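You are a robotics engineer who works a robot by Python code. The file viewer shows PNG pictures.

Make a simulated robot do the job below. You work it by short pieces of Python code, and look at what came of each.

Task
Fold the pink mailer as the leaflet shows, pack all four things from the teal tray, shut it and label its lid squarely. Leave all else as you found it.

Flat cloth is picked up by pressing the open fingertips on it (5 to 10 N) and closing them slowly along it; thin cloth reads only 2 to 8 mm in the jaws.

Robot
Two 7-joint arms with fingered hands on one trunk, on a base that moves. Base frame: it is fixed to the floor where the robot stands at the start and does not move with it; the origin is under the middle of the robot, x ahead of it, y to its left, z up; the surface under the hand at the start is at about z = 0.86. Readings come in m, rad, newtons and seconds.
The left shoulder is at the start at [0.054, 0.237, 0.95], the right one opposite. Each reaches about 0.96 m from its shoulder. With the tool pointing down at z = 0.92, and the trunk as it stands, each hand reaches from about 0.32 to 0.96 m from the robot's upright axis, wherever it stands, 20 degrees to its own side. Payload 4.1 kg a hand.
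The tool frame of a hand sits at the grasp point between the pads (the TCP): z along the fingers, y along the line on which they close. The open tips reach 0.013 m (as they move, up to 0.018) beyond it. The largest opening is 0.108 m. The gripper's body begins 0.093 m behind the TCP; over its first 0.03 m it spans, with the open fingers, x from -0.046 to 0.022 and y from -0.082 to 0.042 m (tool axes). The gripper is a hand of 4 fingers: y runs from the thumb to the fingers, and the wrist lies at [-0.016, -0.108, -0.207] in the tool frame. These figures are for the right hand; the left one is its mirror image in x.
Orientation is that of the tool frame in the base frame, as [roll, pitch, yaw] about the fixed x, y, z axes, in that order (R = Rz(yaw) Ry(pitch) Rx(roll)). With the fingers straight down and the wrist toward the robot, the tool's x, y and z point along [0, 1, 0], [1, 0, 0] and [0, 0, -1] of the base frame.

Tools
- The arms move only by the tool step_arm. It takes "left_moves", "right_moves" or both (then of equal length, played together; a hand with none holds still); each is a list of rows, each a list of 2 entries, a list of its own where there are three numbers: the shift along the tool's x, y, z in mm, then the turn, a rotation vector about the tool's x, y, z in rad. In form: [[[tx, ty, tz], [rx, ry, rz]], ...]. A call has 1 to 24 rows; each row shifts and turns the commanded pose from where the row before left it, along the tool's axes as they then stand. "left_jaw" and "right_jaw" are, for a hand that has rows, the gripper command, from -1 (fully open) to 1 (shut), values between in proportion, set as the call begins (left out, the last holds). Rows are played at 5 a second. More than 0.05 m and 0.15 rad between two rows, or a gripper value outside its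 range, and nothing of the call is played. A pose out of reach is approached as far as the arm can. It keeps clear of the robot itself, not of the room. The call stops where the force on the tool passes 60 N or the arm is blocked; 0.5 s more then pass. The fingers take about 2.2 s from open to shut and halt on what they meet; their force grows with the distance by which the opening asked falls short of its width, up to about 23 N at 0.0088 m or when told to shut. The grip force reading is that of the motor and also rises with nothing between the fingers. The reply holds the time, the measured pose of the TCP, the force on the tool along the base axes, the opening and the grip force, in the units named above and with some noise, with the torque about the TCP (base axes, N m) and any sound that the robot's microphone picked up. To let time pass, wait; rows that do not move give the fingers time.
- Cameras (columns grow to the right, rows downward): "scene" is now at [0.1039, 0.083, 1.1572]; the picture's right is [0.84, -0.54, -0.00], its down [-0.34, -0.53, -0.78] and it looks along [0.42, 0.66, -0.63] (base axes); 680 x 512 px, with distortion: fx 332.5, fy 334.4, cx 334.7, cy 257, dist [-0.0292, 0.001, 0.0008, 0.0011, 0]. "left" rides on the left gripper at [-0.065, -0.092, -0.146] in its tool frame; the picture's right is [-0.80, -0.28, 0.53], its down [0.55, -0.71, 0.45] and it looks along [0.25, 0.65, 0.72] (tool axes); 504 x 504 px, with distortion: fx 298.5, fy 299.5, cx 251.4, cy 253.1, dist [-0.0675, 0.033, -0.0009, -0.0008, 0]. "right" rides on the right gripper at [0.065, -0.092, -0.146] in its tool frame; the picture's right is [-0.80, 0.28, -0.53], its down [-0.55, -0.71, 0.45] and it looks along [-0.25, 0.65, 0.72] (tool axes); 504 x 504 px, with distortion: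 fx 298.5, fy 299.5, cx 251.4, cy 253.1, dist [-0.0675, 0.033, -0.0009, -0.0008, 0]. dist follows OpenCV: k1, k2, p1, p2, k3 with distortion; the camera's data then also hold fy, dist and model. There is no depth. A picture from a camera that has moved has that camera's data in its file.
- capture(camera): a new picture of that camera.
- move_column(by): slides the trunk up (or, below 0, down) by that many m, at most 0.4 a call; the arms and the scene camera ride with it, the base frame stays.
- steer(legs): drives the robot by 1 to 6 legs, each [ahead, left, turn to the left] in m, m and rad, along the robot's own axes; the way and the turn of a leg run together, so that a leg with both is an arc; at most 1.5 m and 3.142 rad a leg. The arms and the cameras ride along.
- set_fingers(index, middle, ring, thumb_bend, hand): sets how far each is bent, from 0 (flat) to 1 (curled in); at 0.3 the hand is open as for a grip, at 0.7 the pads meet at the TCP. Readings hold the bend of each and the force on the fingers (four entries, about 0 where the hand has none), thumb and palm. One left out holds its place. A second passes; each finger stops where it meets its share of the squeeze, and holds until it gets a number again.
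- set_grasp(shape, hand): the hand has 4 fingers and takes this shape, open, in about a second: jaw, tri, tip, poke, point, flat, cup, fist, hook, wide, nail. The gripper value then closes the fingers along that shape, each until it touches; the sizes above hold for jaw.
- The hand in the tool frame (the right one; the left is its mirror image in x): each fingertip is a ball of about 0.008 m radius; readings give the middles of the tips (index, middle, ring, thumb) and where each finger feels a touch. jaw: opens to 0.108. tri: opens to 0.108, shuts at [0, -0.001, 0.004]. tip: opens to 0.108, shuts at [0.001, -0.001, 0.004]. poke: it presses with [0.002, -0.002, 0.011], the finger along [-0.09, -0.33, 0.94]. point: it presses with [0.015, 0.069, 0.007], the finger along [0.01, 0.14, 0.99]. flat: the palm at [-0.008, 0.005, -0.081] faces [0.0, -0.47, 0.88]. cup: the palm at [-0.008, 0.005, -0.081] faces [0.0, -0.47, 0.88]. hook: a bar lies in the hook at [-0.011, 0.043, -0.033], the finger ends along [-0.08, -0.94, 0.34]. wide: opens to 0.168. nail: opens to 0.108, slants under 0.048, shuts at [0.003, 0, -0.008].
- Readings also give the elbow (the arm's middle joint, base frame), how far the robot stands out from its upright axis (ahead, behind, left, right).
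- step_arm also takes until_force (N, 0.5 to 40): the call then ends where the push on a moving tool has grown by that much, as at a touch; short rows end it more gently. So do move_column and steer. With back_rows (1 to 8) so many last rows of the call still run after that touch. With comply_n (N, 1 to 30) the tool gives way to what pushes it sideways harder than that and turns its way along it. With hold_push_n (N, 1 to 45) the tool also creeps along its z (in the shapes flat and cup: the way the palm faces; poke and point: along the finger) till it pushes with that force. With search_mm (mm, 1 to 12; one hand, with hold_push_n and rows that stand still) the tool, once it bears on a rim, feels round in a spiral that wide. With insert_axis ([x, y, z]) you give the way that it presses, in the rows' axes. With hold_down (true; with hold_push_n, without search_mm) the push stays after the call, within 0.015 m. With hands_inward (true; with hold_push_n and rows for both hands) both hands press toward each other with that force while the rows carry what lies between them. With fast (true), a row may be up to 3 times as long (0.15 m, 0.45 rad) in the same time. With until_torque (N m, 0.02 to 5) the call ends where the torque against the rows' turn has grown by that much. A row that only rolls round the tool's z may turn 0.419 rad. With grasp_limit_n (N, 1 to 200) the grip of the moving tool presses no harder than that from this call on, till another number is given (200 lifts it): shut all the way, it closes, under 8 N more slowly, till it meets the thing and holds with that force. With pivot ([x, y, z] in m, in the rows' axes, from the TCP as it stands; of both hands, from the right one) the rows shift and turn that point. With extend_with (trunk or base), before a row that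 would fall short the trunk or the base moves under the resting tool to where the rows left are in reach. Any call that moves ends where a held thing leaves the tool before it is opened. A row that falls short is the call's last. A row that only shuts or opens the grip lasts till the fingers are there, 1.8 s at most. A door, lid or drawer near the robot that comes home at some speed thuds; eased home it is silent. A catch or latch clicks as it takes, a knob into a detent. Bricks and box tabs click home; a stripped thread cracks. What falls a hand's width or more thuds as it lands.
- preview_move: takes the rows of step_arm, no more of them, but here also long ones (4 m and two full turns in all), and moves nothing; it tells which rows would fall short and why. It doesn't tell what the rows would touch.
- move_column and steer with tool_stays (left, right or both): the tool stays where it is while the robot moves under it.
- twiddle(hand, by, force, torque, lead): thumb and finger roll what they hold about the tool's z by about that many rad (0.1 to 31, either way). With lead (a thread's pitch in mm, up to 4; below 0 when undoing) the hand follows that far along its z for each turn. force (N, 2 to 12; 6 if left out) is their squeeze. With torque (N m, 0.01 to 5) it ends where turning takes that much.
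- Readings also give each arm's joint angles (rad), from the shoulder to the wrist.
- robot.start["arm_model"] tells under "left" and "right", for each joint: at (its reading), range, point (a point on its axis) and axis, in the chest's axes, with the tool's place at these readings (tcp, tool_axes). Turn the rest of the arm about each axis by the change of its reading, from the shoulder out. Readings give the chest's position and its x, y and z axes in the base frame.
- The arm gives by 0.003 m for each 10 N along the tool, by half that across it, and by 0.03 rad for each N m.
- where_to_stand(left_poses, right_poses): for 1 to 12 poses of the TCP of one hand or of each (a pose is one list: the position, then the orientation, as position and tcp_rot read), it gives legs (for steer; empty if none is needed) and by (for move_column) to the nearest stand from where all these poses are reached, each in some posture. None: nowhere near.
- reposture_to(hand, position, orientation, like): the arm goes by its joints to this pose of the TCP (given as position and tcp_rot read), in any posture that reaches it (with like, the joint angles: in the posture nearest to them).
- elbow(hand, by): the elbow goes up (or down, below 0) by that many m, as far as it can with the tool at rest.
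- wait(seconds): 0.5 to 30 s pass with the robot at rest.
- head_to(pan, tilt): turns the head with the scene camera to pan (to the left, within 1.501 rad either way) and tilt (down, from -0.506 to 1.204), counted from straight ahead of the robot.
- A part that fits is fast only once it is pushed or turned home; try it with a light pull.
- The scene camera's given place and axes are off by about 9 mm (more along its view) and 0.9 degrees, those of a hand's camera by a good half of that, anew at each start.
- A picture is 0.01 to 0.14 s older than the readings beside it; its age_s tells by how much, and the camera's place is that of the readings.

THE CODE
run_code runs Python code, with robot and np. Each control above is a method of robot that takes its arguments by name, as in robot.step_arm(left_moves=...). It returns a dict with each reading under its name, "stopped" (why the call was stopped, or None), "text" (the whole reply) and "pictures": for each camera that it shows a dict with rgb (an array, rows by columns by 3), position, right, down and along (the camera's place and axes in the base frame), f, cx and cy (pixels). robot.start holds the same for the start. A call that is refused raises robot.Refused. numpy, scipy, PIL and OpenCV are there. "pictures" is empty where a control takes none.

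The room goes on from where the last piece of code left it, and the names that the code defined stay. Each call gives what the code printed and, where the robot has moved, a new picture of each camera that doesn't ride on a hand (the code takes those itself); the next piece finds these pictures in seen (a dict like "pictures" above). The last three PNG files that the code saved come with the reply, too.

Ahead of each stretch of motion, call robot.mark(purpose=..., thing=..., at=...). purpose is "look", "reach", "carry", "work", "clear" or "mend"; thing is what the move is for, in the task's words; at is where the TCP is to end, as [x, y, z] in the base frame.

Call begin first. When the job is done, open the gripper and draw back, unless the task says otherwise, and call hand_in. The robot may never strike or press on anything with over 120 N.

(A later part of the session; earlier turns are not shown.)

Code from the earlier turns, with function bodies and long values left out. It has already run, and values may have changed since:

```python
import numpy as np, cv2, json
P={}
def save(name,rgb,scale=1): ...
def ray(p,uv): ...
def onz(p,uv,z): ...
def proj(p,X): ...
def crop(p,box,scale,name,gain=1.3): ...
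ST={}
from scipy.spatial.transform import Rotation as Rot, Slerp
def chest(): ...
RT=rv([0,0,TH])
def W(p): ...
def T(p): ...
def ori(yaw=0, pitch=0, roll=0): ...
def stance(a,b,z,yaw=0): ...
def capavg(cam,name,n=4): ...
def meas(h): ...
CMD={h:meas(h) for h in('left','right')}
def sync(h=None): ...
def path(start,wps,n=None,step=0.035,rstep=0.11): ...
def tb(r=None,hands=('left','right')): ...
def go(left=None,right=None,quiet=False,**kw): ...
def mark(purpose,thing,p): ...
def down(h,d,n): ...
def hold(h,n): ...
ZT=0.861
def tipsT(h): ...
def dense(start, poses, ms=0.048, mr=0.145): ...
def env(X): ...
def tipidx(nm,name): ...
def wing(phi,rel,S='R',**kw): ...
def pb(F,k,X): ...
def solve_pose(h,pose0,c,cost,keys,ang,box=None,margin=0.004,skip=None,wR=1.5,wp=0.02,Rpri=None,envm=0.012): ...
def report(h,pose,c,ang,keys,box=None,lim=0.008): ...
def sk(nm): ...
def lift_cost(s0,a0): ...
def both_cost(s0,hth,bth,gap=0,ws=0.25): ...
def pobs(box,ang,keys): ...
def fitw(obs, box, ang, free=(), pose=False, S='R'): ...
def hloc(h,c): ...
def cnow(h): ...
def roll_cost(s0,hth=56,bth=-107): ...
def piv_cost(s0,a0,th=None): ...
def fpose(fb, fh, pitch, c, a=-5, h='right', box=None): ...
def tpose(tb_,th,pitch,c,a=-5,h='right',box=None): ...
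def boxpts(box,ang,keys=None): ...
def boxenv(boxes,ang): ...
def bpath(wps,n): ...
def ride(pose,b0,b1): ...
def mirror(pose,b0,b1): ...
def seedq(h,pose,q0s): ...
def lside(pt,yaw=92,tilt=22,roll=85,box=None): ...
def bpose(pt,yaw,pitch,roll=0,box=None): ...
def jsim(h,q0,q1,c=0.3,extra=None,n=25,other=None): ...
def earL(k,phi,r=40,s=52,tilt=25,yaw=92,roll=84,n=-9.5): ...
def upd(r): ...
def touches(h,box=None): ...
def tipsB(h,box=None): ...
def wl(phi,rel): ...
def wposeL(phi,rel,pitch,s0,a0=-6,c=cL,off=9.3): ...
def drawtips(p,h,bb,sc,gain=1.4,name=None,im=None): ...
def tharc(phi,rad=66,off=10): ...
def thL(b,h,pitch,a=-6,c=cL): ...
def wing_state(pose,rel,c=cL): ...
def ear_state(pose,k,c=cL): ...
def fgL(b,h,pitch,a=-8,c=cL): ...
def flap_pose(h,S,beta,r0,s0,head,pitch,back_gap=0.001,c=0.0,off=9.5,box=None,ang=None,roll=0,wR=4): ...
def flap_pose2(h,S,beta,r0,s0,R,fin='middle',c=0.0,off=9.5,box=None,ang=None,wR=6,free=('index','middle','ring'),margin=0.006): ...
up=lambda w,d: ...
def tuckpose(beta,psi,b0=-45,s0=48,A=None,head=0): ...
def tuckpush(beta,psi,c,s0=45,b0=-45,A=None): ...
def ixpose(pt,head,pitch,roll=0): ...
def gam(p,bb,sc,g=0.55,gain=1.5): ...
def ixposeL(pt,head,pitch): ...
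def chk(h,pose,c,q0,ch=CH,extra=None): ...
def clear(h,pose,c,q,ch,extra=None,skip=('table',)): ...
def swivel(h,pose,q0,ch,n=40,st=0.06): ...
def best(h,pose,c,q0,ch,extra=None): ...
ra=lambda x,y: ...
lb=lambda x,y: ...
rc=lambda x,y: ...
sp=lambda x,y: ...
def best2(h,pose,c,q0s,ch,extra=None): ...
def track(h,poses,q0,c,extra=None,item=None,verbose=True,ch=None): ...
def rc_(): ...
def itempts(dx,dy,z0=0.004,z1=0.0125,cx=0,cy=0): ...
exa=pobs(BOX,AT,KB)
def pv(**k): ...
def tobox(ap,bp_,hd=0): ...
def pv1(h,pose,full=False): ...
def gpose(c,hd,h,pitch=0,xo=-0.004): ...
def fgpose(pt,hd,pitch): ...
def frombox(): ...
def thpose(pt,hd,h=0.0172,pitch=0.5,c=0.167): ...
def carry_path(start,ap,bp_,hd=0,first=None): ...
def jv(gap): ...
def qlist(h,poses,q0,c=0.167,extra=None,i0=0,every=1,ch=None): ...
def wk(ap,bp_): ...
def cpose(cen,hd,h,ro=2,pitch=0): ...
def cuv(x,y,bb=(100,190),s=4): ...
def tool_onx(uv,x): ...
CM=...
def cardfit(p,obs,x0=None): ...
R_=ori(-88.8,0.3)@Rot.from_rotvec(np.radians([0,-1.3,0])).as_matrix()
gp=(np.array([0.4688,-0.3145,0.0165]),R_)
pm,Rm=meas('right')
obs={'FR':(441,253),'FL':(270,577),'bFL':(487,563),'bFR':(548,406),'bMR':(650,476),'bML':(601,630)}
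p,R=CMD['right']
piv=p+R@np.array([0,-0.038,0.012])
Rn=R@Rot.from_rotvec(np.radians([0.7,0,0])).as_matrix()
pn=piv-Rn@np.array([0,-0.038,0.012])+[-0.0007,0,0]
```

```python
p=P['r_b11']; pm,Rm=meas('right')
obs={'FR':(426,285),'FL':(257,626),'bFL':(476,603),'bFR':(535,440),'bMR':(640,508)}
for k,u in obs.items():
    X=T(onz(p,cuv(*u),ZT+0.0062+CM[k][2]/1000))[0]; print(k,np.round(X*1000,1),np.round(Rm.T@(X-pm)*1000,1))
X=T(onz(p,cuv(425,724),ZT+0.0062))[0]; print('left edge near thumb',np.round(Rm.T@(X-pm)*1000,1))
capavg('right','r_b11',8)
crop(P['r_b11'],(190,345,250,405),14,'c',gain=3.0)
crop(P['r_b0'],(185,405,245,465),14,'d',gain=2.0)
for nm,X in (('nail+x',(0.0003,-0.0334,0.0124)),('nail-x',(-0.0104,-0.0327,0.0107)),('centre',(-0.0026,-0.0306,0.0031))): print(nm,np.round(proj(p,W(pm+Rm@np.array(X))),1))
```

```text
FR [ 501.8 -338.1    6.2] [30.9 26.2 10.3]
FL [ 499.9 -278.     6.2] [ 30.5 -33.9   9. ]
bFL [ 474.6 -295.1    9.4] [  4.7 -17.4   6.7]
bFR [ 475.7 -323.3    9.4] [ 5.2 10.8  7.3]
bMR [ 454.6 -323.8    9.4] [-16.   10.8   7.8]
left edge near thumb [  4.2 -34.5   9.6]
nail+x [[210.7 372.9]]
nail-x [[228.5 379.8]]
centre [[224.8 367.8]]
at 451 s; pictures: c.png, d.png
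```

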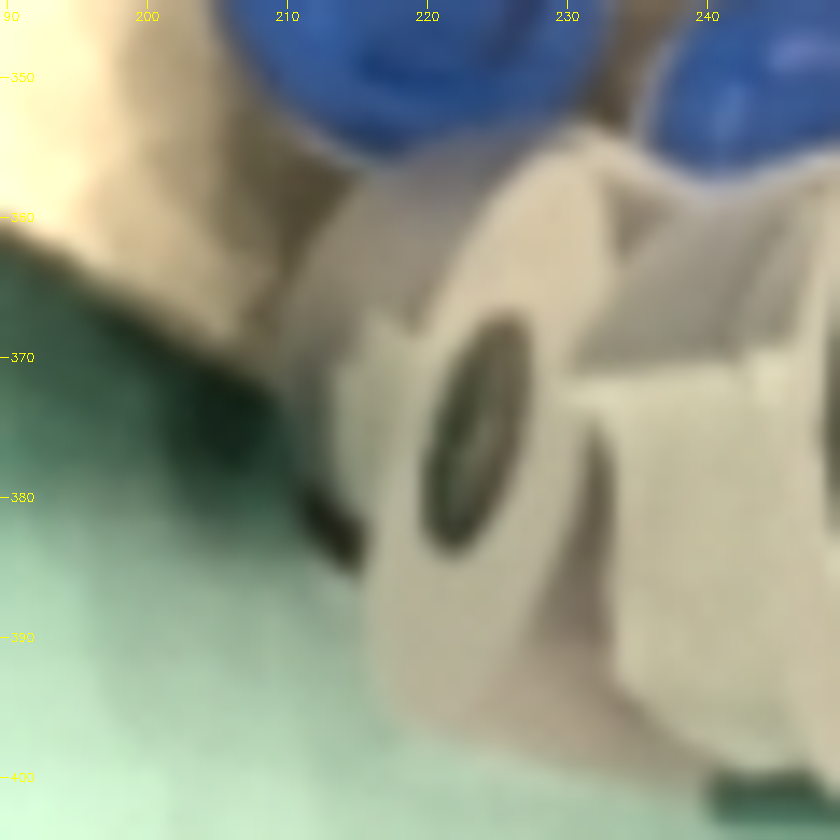

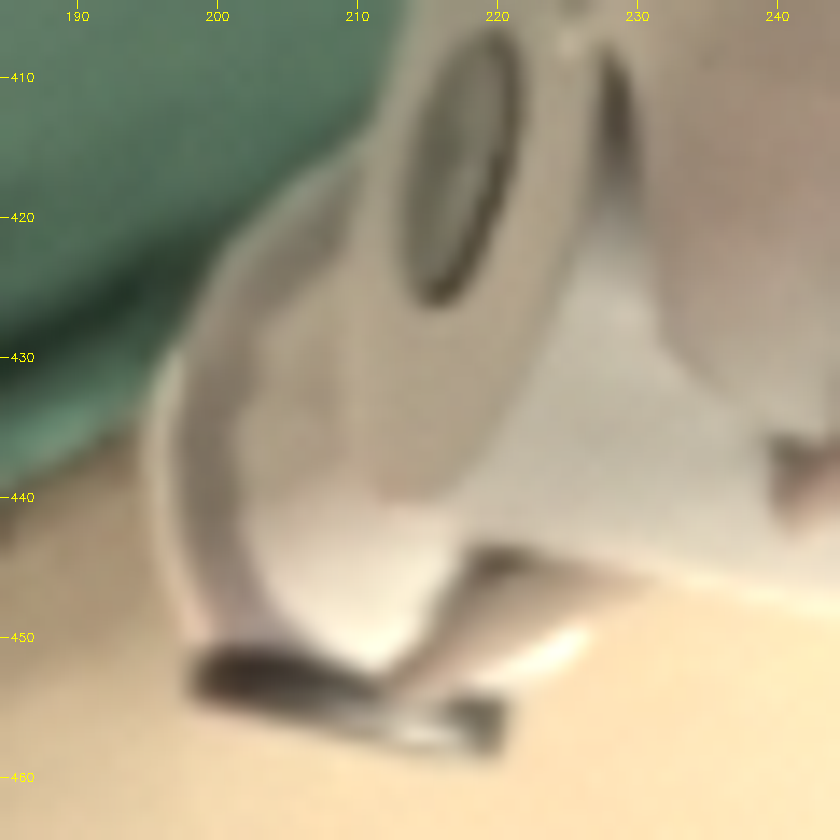

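```python
r=go(right=hold('right',3),right_jaw=jv(0.032),grasp_limit_n=3,hold_push_n=2)
print(np.round(tipsT('right')*1000,1)[[0,1,3]].tolist(),ST['right_fingertips'],ST['right_touch'],ST['right_grasp_force'])
p,R=CMD['right']
mark('carry','button card',bpose((0,-40,30),0,0)[0])
r=go(right=[(p+[0,0,z],R) for z in (0.001,0.002,0.004,0.007,0.010)])
print(np.round(tipsT('right')*1000,1)[[0,1,3]].tolist(),ST['right_fingertips'],ST['right_touch'],ST['right_grasp_force'])
capavg('right','r_b12',2)
crop(P['r_b12'],(100,190,340,450),4,'c',gain=1.8)
```

```text
t 452.5 stopped None ["right joints allow a turn about the tool's z of: [0.175, -2.618]"]
   right [ 468.8 -312.6   17.5] err [-1.7 -0.2  0.9] [-0.   0.1 -0.1] F [ 0.1 -0.3  2.4] M [ 0.03 -0.02 -0.04] gap 0.0419 ff [2.4, 1.3, 0.0, 0.0, 3.6, 0.0] q [0.98, 0.44, -1.51, 0.81, 0.87, -1.43, 2.35]
[[479.3, -338.7, 14.2], [460.6, -342.0, 14.5], [465.4, -282.2, 13.8]] [[0.01, 0.0262, 0.0036], [-0.0088, 0.0291, 0.0039], [-0.0273, -0.0058, -0.0662], [-0.0026, -0.0306, 0.0031]] [[0.0121, 0.0258, 0.0119], [-0.0051, 0.0267, 0.0125], None, [-0.0028, -0.0286, 0.0078]] 3.3
t 454.0 stopped stopped in row 5 (right hand): the held thing left the tool; the commanded pose is now the measured one ["right joints allow a turn about the tool's z of: [0.175, -2.618]", 'stopped in row 5 (right hand): the held thing left the tool; the commanded pose is now the measured one']
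   right [ 468.9 -312.    22.7] err [ 0.1  0.6 -4.8] [0. 0. 0.] F [ 0.4 -1.1  0.1] M [ 0.01 -0.02 -0.01] gap 0.0316 ff [0.0, 0.0, 0.0, 0.0, 0.0, 0.0] q [0.99, 0.46, -1.5, 0.85, 0.87, -1.45, 2.36]
[[478.1, -334.8, 18.6], [460.7, -336.0, 19.8], [467.7, -289.3, 18.1]] [[0.0088, 0.0229, 0.0044], [-0.0087, 0.0237, 0.0036], [-0.0276, -0.007, -0.0606], [-0.0006, -0.0228, 0.0041]] None 3.0
at 454 s; pictures: scene, c.png
```

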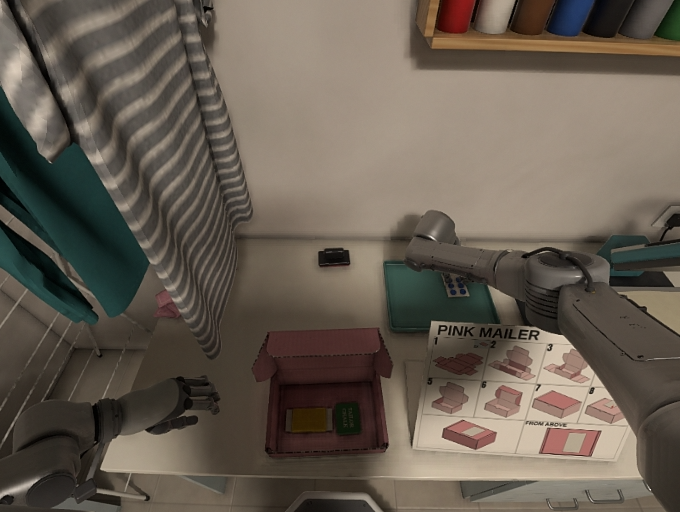

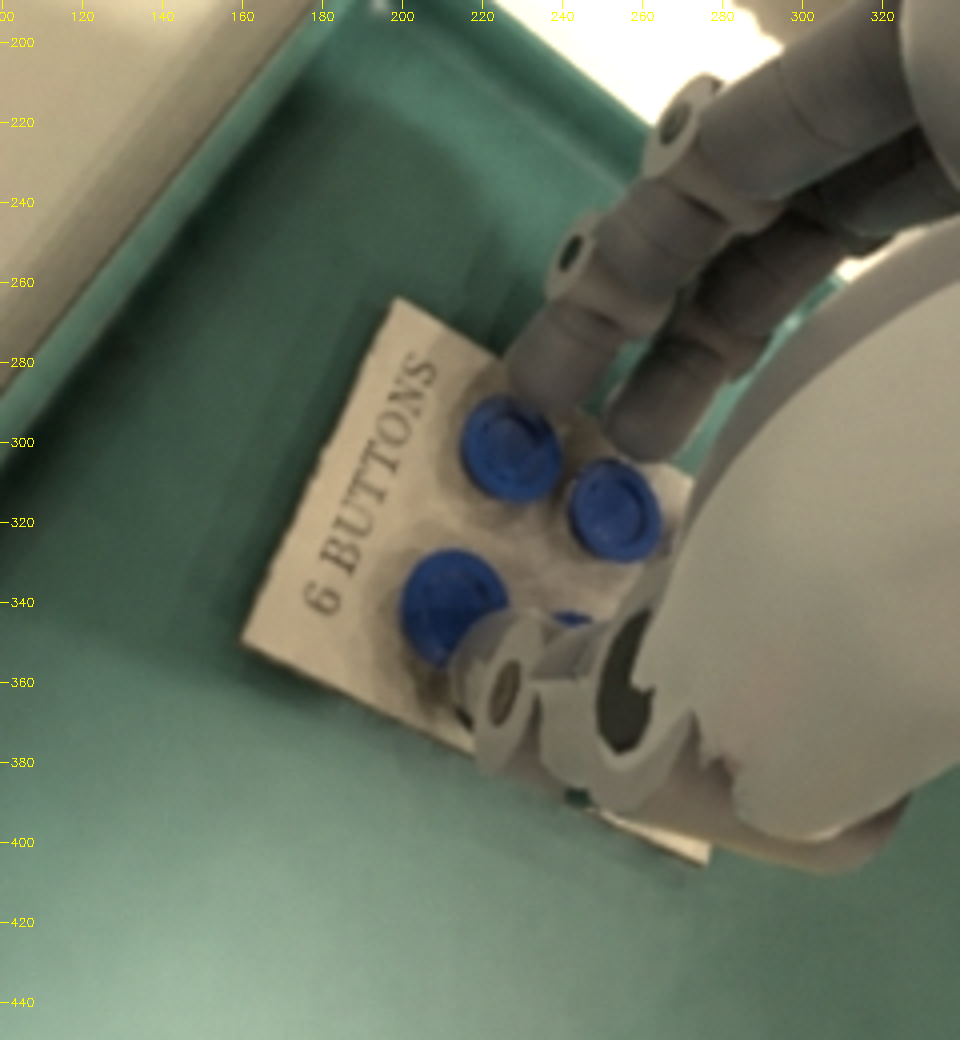

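```python
sync('right')
p=P['r_b12']; pm,Rm=meas('right')
obs={'FR':(397,297),'FL':(241,641),'NL':(708,864),'bFL':(456,606),'bFR':(511,449),'bMR':(615,510)}
for k,u in obs.items():
    X=T(onz(p,cuv(*u),ZT+0.0055+CM[k][2]/1000))[0]; print(k,np.round(X*1000,1))
mark('mend','button card (grip anew)',[0.461,-0.308,0.004])
R_=ori(-90,0)
r=go(right=path(CMD['right'],[(np.array([0.4605,-0.309,0.033]),R_)],n=2))
r=robot.set_grasp(shape='nail',hand='right'); upd(r)
r=go(right=hold('right',4),right_jaw=jv(0.047),grasp_limit_n=8)
print(np.round(tipsT('right')*1000,1)[[0,3]].tolist(),ST['right_fingertips'],ST['right_bend'],ST['right_grasp_force'])
capavg('right','r_b13',4)
crop(P['r_b13'],(100,190,340,450),4,'c',gain=1.8)
```

```text
FR [ 501.4 -338.2    5.5]
FL [ 497.1 -278.1    5.5]
NL [ 416.8 -283.9    5.5]
bFL [ 472.3 -296.8    8.7]
bFR [ 474.  -324.3    8.7]
bMR [ 453.1 -325.8    8.7]
t 454.9 stopped None ["right joints allow a turn about the tool's z of: [0.349, -2.793]"]
   right [ 459.7 -310.2   33.8] err [-0.8 -1.2  0.8] [-0.1 -0.2  0.1] F [ 0.1  0.4 -0.8] M [ 0.05 -0.    0.05] gap 0.0333 ff [0.0, 0.0, 0.1, 0.1, 0.0, 0.0] q [0.97, 0.53, -1.46, 1.0, 0.85, -1.49, 2.44]
t 458.2 stopped None ["right joints allow a turn about the tool's z of: [0.349, -2.793]"]
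   right [ 459.4 -309.8   33.5] err [-1.1 -0.8  0.5] [-0.  -0.1  0.1] F [-1.   0.1 -0.5] M [ 0.01 -0.02  0.  ] gap 0.0487 ff [0.0, 0.0, 0.0, 0.0, 0.1, 0.0] q [0.97, 0.53, -1.46, 1.0, 0.85, -1.49, 2.44]
[[460.5, -341.1, 39.9], [457.6, -277.3, 41.6]] [[0.0011, 0.0313, -0.0064], [-0.0089, -0.0038, -0.0513], [-0.0273, -0.0077, -0.0602], [-0.0017, -0.0325, -0.0081]] [0.58, 0.93, 0.95, 0.29] 0.1
at 458 s; pictures: scene, c.png
```

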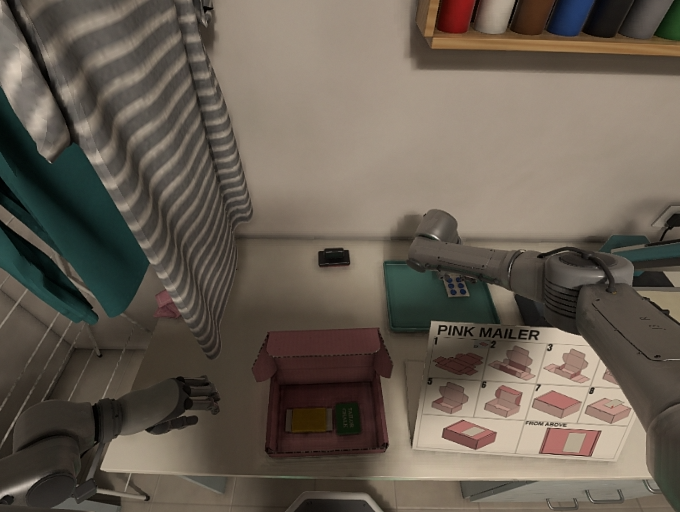

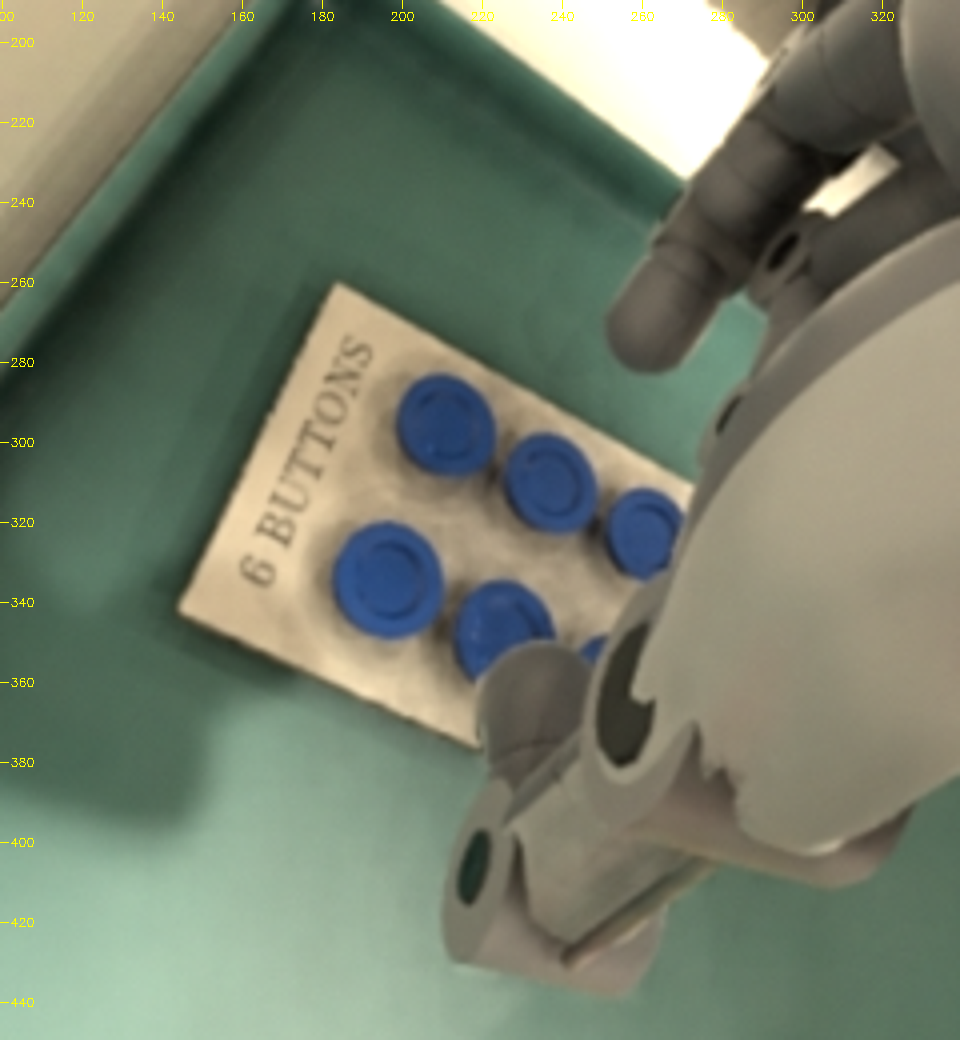

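```python
p=P['r_b13']
obs={'FR':(337,283),'FL':(178,608),'bFL':(388,579),'bFR':(446,425),'bMR':(550,483),'bNR':(649,533)}
for k,u in obs.items():
    X=T(onz(p,cuv(*u),ZT+0.0055+(0.0032 if k[0]=='b' else 0)))[0]; print(k,np.round(X*1000,1))
R_=ori(-88.3,0.3)
gp=(np.array([0.4595,-0.3118,0.013]),R_)
r=go(right=path(CMD['right'],[gp],n=4),right_jaw=jv(0.054),grasp_limit_n=1.5)
print(np.round(tipsT('right')*1000,1)[[0,3]].tolist(),ST['right_fingertips'],ST['right_touch'],ST['right_grasp_force'],rc_())
capavg('right','r_b14',4)
crop(P['r_b14'],(100,190,340,450),4,'c',gain=1.8)
```

```text
FR [ 502.4 -337.6    5.5]
FL [ 498.8 -277.6    5.5]
bFL [ 473.7 -295.3    8.7]
bFR [ 475.4 -323.5    8.7]
bMR [ 454.3 -324.7    8.7]
bNR [ 433.3 -326.7    8.7]
t 459.3 stopped None ["right joints allow a turn about the tool's z of: [0.349, -2.618]"]
   right [ 458.8 -312.2   13.3] err [-0.7 -0.4  0.3] [ 0.  -0.1  0.1] F [-0.7  1.4  1.4] M [-0.   -0.03  0.  ] gap 0.0537 ff [0.0, 0.0, 0.0, 0.0, 0.0, 0.0] q [0.95, 0.5, -1.48, 0.94, 0.83, -1.44, 2.42]
[[459.8, -347.2, 18.1], [456.0, -276.8, 18.6]] [[-0.0001, 0.0351, -0.0046], [-0.0089, -0.0038, -0.0513], [-0.0273, -0.0077, -0.0602], [-0.0017, -0.0354, -0.0055]] None 0.0 {'leaflet': (25, 'elbow')}
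at 459 s; pictures: scene, c.png
```

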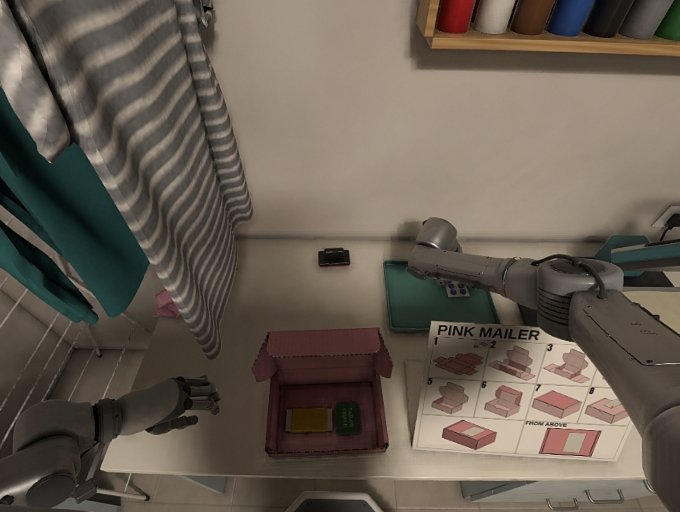

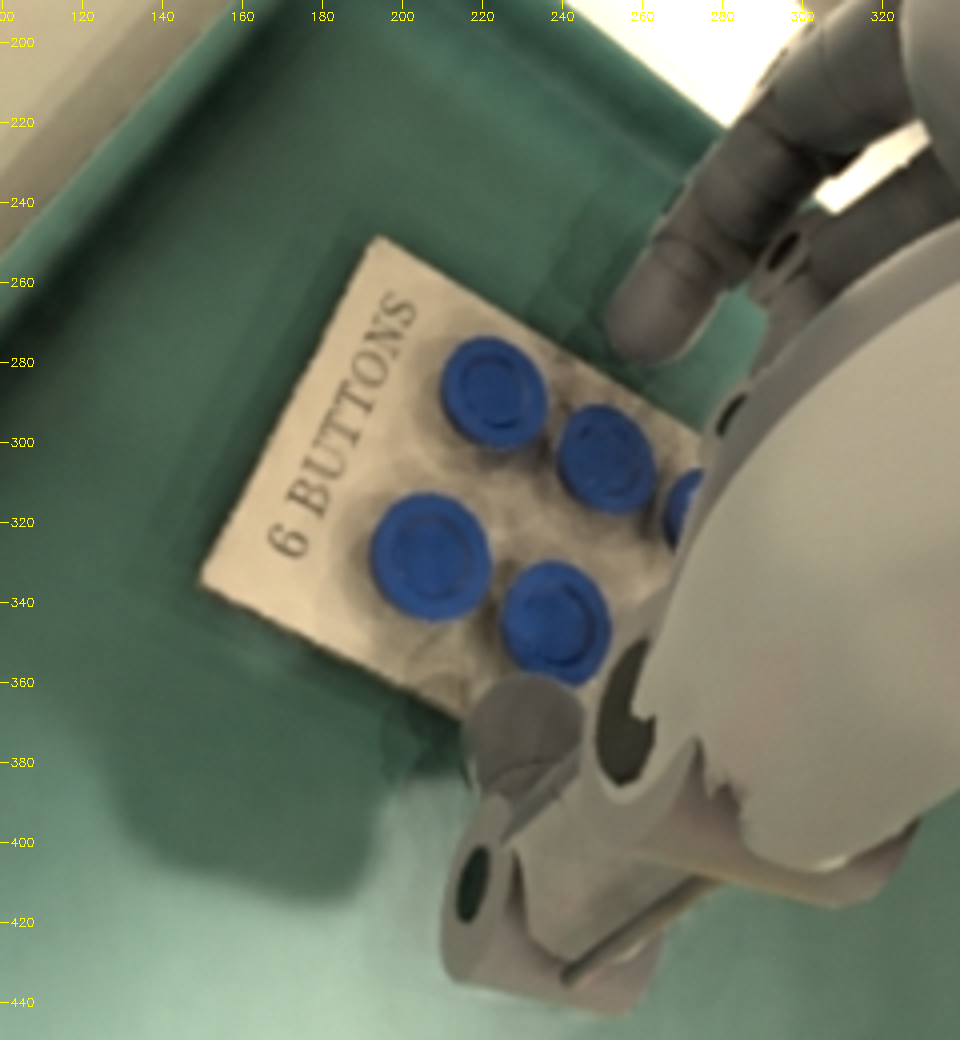

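```python
p,R=CMD['right']
r=go(right=path((p,R),[(p+[0.0015,0.0015,-0.004],R)],n=2)+[(p+[0.0015,0.0015,-0.004],R)]*3,hold_push_n=3.5)
print(np.round(tipsT('right')*1000,1)[[0,3]].tolist(),ST['right_fingertips'],ST['right_touch'],ST['right_grasp_force'],rc_())
```

```text
t 460.8 stopped None ["right joints allow a turn about the tool's z of: [0.175, -2.618]"]
   right [ 461.1 -310.9    7.5] err [ 0.1 -0.6 -1.5] [ 0.  -0.2  0.1] F [-0.9  0.2  3.6] M [0.07 0.01 0.01] gap 0.0537 ff [1.2, 0.0, 0.1, 0.1, 2.5, 0.0] q [0.95, 0.47, -1.48, 0.88, 0.83, -1.42, 2.4]
[[461.4, -346.1, 12.9], [457.5, -275.0, 13.3]] [[-0.0007, 0.0352, -0.0052], [-0.0089, -0.0038, -0.0513], [-0.0273, -0.0077, -0.0602], [-0.0024, -0.036, -0.006]] [[0.0042, 0.0343, 0.0041], None, None, [0.0014, -0.0341, 0.0044]] 0.0 {'leaflet': (20, 'elbow')}
at 461 s; pictures: scene
```

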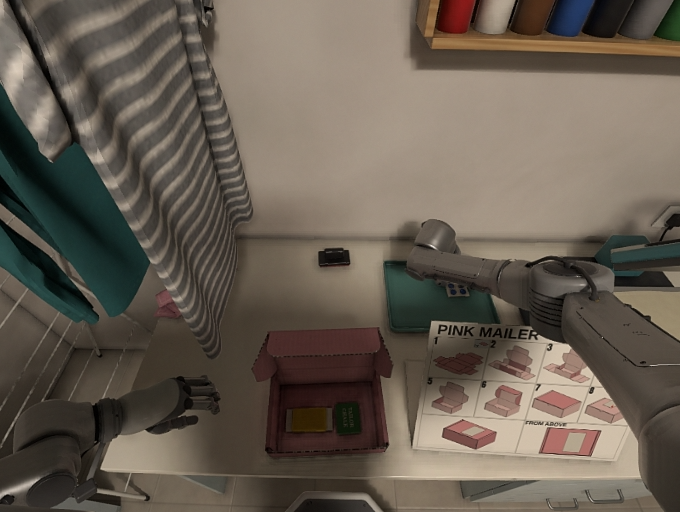

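```python
p,R=CMD['right']
piv=p+R@np.array([0.003,0,0.004]); Rn=R@Rot.from_rotvec(np.radians([0,3,0])).as_matrix(); pn=piv-Rn@np.array([0.003,0,0.004])+[0,-0.0005,-0.0015]
r=go(right=path((p,R),[(pn,Rn)],n=2)+[(pn,Rn)]*3,right_jaw=jv(0.048),grasp_limit_n=3,hold_push_n=4)
print(np.round(tipsT('right')*1000,1)[[0,3]].tolist(),ST['right_fingertips'][0],ST['right_fingertips'][3],ST['right_touch'],ST['right_grasp_force'],rc_())
r=go(right=hold('right',4),right_jaw=jv(0.034),grasp_limit_n=4,hold_push_n=4)
print(np.round(tipsT('right')*1000,1)[[0,3]].tolist(),ST['right_fingertips'][0],ST['right_fingertips'][3],ST['right_touch'],ST['right_grasp_force'],rc_())
capavg('right','r_b15',4)
crop(P['r_b15'],(100,190,340,450),4,'c',gain=1.8)
```

```text
t 462.0 stopped None ["right joints allow a turn about the tool's z of: [0.349, -2.618]"]
   right [ 460.6 -311.2    7.2] err [-0.2  0.2  1.4] [-0.2  0.2 -0. ] F [ 0.2 -0.5  5.9] M [ 0.03 -0.01 -0.01] gap 0.0522 ff [4.0, 0.0, 0.0, 0.1, 3.7, 0.0] q [0.93, 0.5, -1.48, 0.95, 0.78, -1.41, 2.47]
[[461.9, -343.9, 14.4], [457.1, -277.4, 13.8]] [0.0006, 0.0328, -0.0069] [-0.0021, -0.0338, -0.007] [[-0.0017, 0.0301, 0.0016], None, None, [-0.003, -0.0301, 0.0007]] 3.2 {'leaflet': (15, 'elbow')}
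t 463.0 stopped None ["right joints allow a turn about the tool's z of: [0.349, -2.618]"]
   right [ 459.6 -311.5    7.2] err [-1.  -0.3  0. ] [0. 0. 0.] F [ 1.6 -1.1  3.9] M [0.01 0.02 0.06] gap 0.0515 ff [4.8, 0.0, 0.1, 0.0, 4.0, 0.1] q [0.93, 0.5, -1.48, 0.95, 0.78, -1.41, 2.47]
[[460.9, -344.2, 14.4], [456.1, -277.7, 13.8]] [0.0006, 0.0328, -0.0069] [-0.0021, -0.0338, -0.007] [[-0.0027, 0.0305, 0.0011], None, None, [-0.0045, -0.0307, 0.0014]] 3.9 {'leaflet': (14, 'elbow')}
at 463 s; pictures: scene, c.png
```

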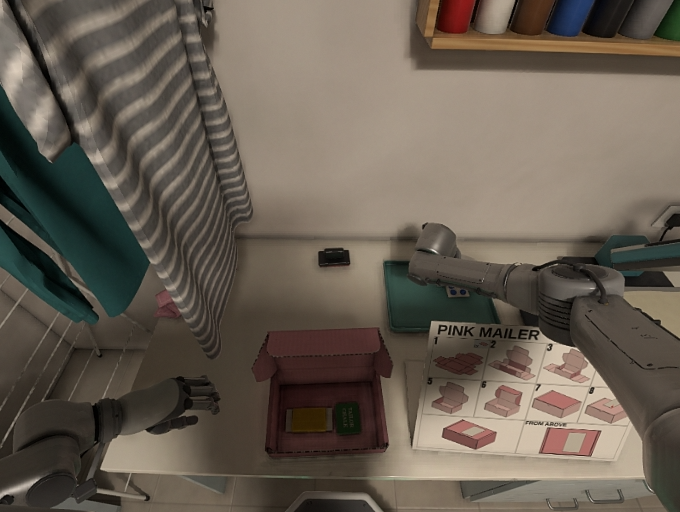

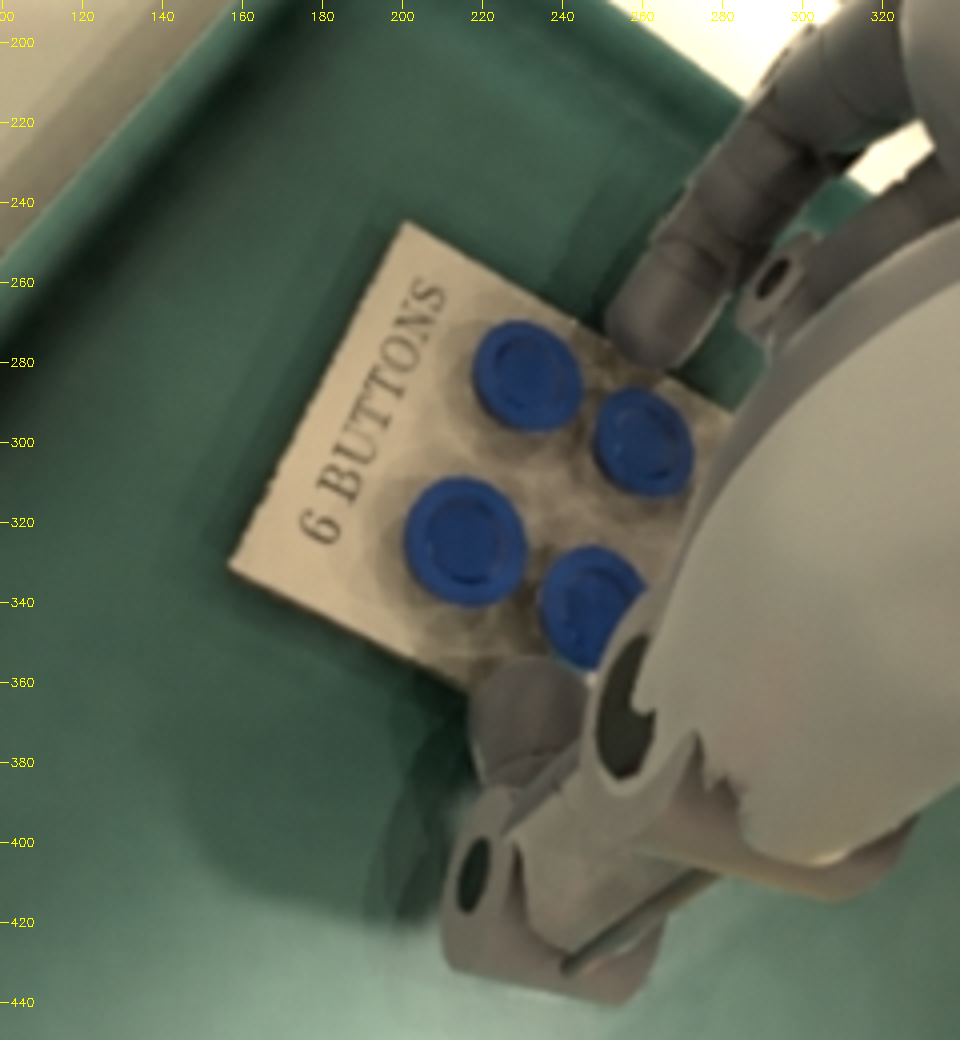

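```python
p,R=CMD['right']
mark('carry','button card',bpose((0,-40,30),0,0)[0])
r=go(right=[(p+[0,0,z],R) for z in (0.002,0.006,0.012,0.018,0.022)])
print(np.round(tipsT('right')*1000,1)[[0,3]].tolist(),ST['right_fingertips'][0],ST['right_fingertips'][3],ST['right_touch'],ST['right_grasp_force'],rc_())
capavg('right','r_b16',2)
crop(P['r_b16'],(100,190,340,450),4,'c',gain=1.8)
```

```text
t 464.3 stopped None ["right joints allow a turn about the tool's z of: [0.524, -2.793]"]
   right [ 460.  -311.    28.1] err [ 0.3  0.5 -1.1] [0. 0. 0.] F [ 0.2 -0.7 -0.5] M [-0.01 -0.01  0.03] gap 0.0518 ff [2.7, 0.0, 0.1, 0.0, 2.7, 0.0] q [0.94, 0.55, -1.45, 1.05, 0.77, -1.47, 2.48]
[[460.4, -342.9, 34.1], [456.5, -277.2, 34.7]] [-0.0002, 0.032, -0.0058] [-0.0021, -0.0338, -0.007] [[-0.0064, 0.0303, 0.0011], None, None, [-0.0069, -0.0298, 0.0014]] 4.1 {'leaflet': (27, 'elbow')}
at 464 s; pictures: scene, c.png
```

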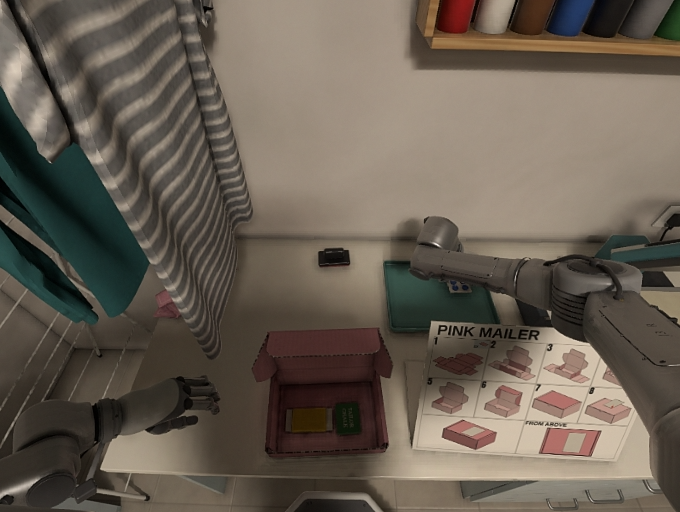

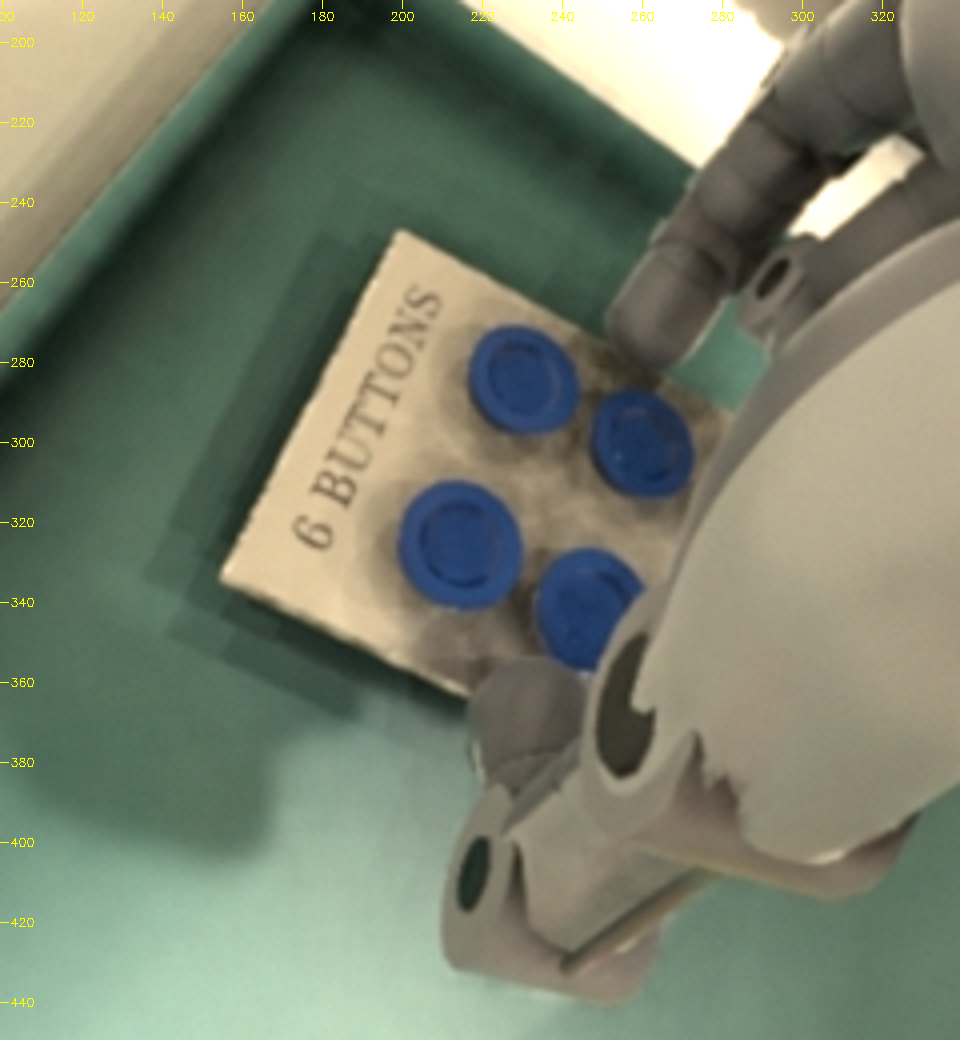

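```python
st=CMD['right']; q0=np.array(ST['right_joint angles']); ch0=chest()
Rr=Rot.from_rotvec(np.radians([0,3,0])).as_matrix()
a1=path(st,[up(st,0.03),(np.array([0.462,-0.29,0.12]),ori(-80,0)@Rr)],n=6)
Q=track('right',a1,q0,0.4,ch=ch0)
cs2=T(ch0[0]); ch1=stance(cs2[0]-0.043,cs2[1],ch0[0][2])
s2=(a1[-1][0]+[-0.043,0,0],a1[-1][1])
def wcard(ap,bp_,h): 
    return [(np.array([0.39,-0.20,0.20]),ori(-52,-2)@Rr),(np.array([0.32,-0.07,0.255]),ori(-25,-5)@Rr),(np.array([0.19,0.055,0.288]),ori(-12,-13)),(np.array([0.066,0.095,0.276]),ori(-10,-20)),(np.array([0.042,0.085,0.185]),ori(-4,-15)),bpose((ap-12,bp_*0.92,102),0,-3),bpose((ap,bp_,56),0,0),bpose((ap,bp_,h),0,0)]
w=wcard(-6,38,26)
c1=dense(s2,path(s2,w[:3],n=14)); c2=dense(c1[-1],path(c1[-1],w[3:],n=16))
print(len(c1),len(c2))
Q=track('right',[s2]+c1+c2,Q[-1],0.42,extra=exa,item=itempts(0.08,0.061,-0.002,0.005),ch=ch1)
```

```text
n 6 margin 0.39@5 q [ 1.    0.71 -1.39  1.39  0.76 -1.62  2.43] elbow [ 0.16 -0.39  0.43] 
     table 28@0 middle | leaflet 33@0 elbow
14 16
  n 31 margin 0.09@21 q [ 1.07  0.2  -2.13  1.93  0.22 -1.56  2.38] elbow [ 0.13 -0.21  0.38] 
     table 13@30 index | leaflet 50@30 elbow | body 36@24 wrist2 | lid 23@30 ring | tuck 12@18 middle | back 22@30 ring | outL 60@29 index | topL 53@29 index | inL 53@29 index | front 20@30 thumb | item:lid 55@16  | item:tuck 22@18  | item:dustL 55@27  | item:back 51@30  | item:outL 37@29  | item:topL 33@27  | item:inL 31@30  | item:front 38@30
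at 464 s; pictures: none, as the robot has not moved
```

```python
def tool_onx2(p,uv,x):
    pm,Rm=meas('right'); d=ray(p,np.array(uv,float))
    if isinstance(d,tuple): d=d[1]
    d=np.array(d).reshape(-1,3)[0]
    o=Rm.T@(T(p['position'])-pm); d=Rm.T@(RT.T@d)
    return o+d*(x-o[0])/d[0]
p=P['r_b16']
for nm,u,xs in (('thumb IP disc',(472,875),(0.004,0.007,0.010)),('thumb back corner',(458,968),(0.004,0.007,0.010)),('index DIP',(662,228),(0.007,0.009)),('index PIP',(780,78),(0.008,0.011)),('middle DIP disc',(770,278),(-0.001,0.001))):
    print(nm,[np.round(tool_onx2(p,cuv(*u),x)*1000).tolist() for x in xs])
pts,rad,nm=hloc('right',0.42)
for k in ('thumb','index','middle','ring'):
    m=np.array(nm)==k; i=np.argmax(np.abs(pts[m][:,1])+rad[m]); print(k,np.round(pts[m][i]*1000),np.round(rad[m][i]*1000))
```

```text
thumb IP disc [[4.0, -57.0, -20.0], [7.0, -59.0, -27.0], [10.0, -60.0, -33.0]]
thumb back corner [[4.0, -66.0, -24.0], [7.0, -67.0, -30.0], [10.0, -68.0, -37.0]]
index DIP [[7.0, 39.0, -17.0], [9.0, 34.0, -22.0]]
index PIP [[8.0, 53.0, -42.0], [11.0, 45.0, -48.0]]
middle DIP disc [[-1.0, 21.0, -39.0], [1.0, 18.0, -42.0]]
thumb [  0. -38. -52.] 14.0
index [  9.  42. -35.] 8.0
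middle [-10.  52. -40.] 8.0
ring [-28.  56. -43.] 8.0
at 464 s; pictures: none, as the robot has not moved
```

```python
def wcard(ap,bp_,h): 
    return [(np.array([0.39,-0.20,0.20]),ori(-52,-2)@Rr),(np.array([0.32,-0.07,0.255]),ori(-25,-5)@Rr),(np.array([0.19,0.055,0.295]),ori(-12,-12)),(np.array([0.068,0.095,0.282]),ori(-10,-19)),(np.array([0.045,0.087,0.19]),ori(-4,-14)),bpose((ap-14,bp_*0.92,106),0,-3),bpose((ap,bp_,58),0,0),bpose((ap,bp_,h),0,0)]
r=go(right=a1); print(ST['right_touch'])
if not r['stopped']:
    r=robot.steer(legs=[[-0.043,0,0]]); upd(r); print(r['stopped'],T(chest()[0])); sync(); tb(r,('right',)); print(ST['right_touch'],rc_())
capavg('right','r_b17',1)
crop(P['r_b17'],(100,190,340,450),4,'c',gain=1.8)
```

```text
t 466.0 stopped None ["right joints allow a turn about the tool's z of: [1.047, -3.142]"]
   right [ 460.  -289.8  118.2] err [-2.   0.2 -1.8] [-0.   0.1 -0.1] F [-0.9 -0.2 -0.2] M [ 0.01 -0.03 -0.01] gap 0.0521 ff [2.9, 0.1, 0.0, 0.0, 2.9, 0.0] q [1.01, 0.71, -1.41, 1.4, 0.77, -1.61, 2.44]
[[-0.0065, 0.0296, 0.0024], None, None, [-0.0071, -0.0297, 0.003]]
None [-0.28534745  0.0242123   0.5713    ]
t 467.5 stopped None []
   right [ 416.8 -290.4  118.5] err [0. 0. 0.] [0. 0. 0.] F [-0.5 -0.8 -1.7] M [ 0.01  0.01 -0.01] gap 0.0519 ff [2.9, 0.1, 0.1, 0.0, 2.9, 0.1] q [1.01, 0.71, -1.41, 1.39, 0.77, -1.61, 2.44]
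[[-0.0035, 0.0301, 0.0014], None, None, [-0.008, -0.0295, 0.0021]] {'leaflet': (63, 'forearm')}
at 468 s; pictures: scene, c.png
```

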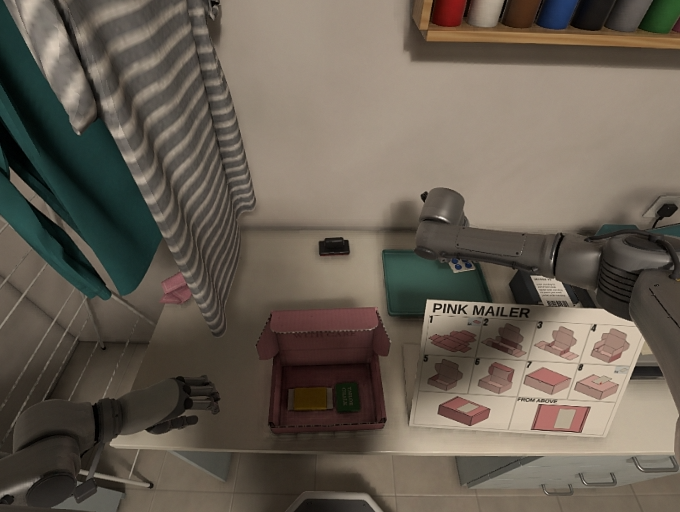

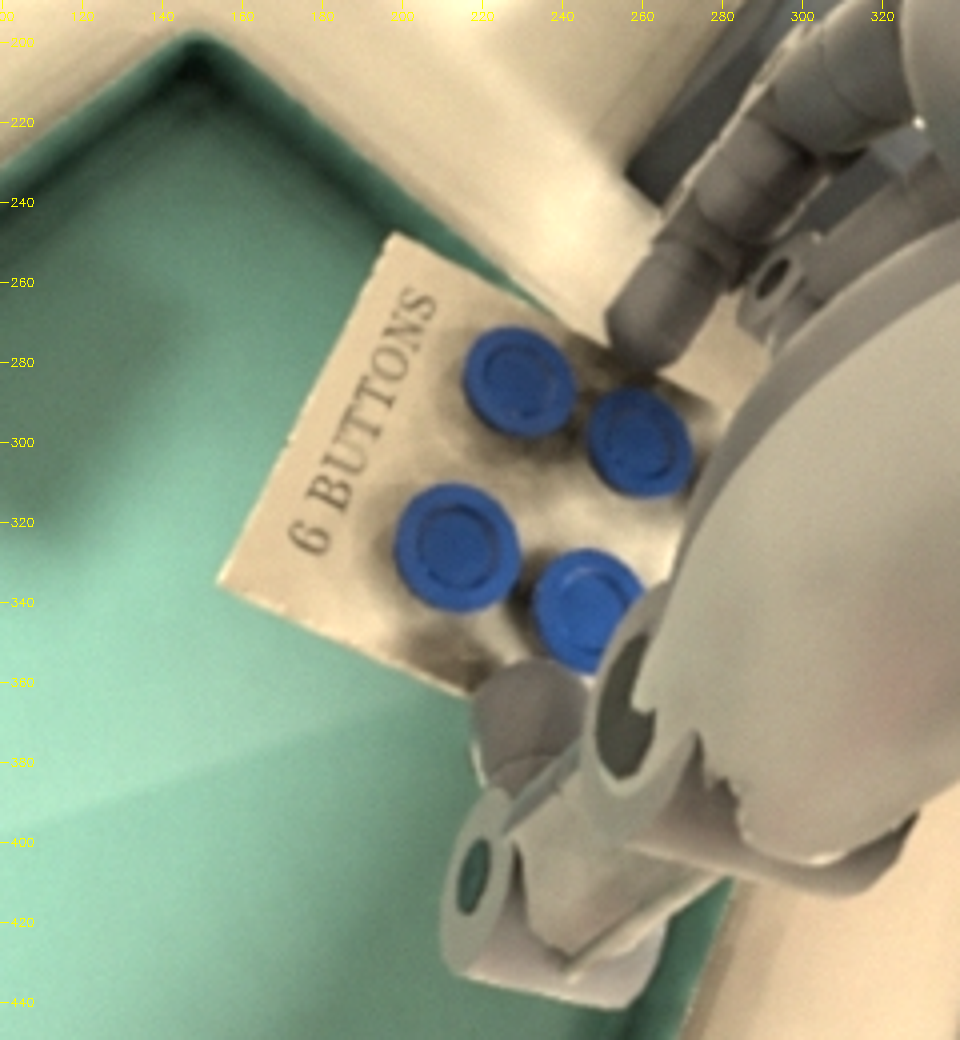

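```python
s2=CMD['right']; w=wcard(5,38,26)
c1=dense(s2,path(s2,w[:3],n=14)); c2=dense(c1[-1],path(c1[-1],w[3:],n=17))
r=go(right=c1); print(ST['right_touch'])
if not r['stopped']:
    r=go(right=c2); print(ST['right_touch'],rc_())
    if not r['stopped']:
        r=go(right=down('right',0.013,4),until_force=1.2)
        print(np.round(tipsB('right'),1)[[0,3]].tolist(),ST['right_touch']); sync('right')
capavg('right','r_b18',2)
save('r_b18',P['r_b18']['rgb'],2)
```

```text
t 470.8 stopped None ["right joints allow a turn about the tool's z of: [0.873, -4.887]"]
   right [189.8  56.2 294.3] err [-0.2  1.2 -0.7] [0.1 0.1 0.2] F [ 0.4 -0.1 -0.2] M [ 0.   -0.02  0.  ] gap 0.0519 ff [2.9, 0.1, 0.0, 0.1, 2.9, 0.0] q [1.36, 0.53, -1.44, 2.27, 0.98, -1.76, 2.2]
[[-0.005, 0.0298, 0.0006], None, None, [-0.007, -0.0302, 0.0027]]
t 474.7 stopped None ["right joints allow a turn about the tool's z of: [1.047, -5.236]"]
   right [102.1  86.3  25.5] err [ 0.3  0.3 -0.5] [-0.2  0.2  0.4] F [ 0.   0.1 -0.2] M [ 0.02 -0.02 -0.01] gap 0.0519 ff [2.8, 0.1, 0.1, 0.0, 2.7, 0.0] q [1.08, 0.22, -2.12, 1.91, 0.22, -1.52, 2.35]
[[-0.0047, 0.03, 0.0002], None, None, [-0.0074, -0.0295, 0.0023]] {'leaflet': (49, 'elbow'), 'body': (53, 'wrist2'), 'lid': (10, 'ring'), 'tuck': (66, 'forearm'), 'dustL': (60, 'index')}
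t 476.1 stopped stopped in row 4 (right hand): the force on the tool changed by as much as was asked; the commanded pose now lies on the row's line, as far along as the tool got ["right joints allow a turn about the tool's z of: [1.047, -5.236]", "stopped in row 4 (right hand): the force on the tool changed by as much as was asked; the commanded pose now lies on the row's line, as far along as the tool got"]
   right [102.8  85.9  14.9] err [ 1.1 -0.1  1.9] [-0.1  0.2  0.4] F [0.5 1.  0.9] M [-0.03 -0.02  0.  ] gap 0.0511 ff [3.4, 0.1, 0.0, 0.0, 3.0, 0.0] q [1.06, 0.22, -2.12, 1.88, 0.2, -1.51, 2.35]
[[38.9, 37.7, 21.1], [-28.0, 35.9, 21.7]] [[-0.0031, 0.0303, 0.0008], None, None, [-0.0054, -0.0298, 0.0016]]
at 476 s; pictures: scene, r_b18.png
```

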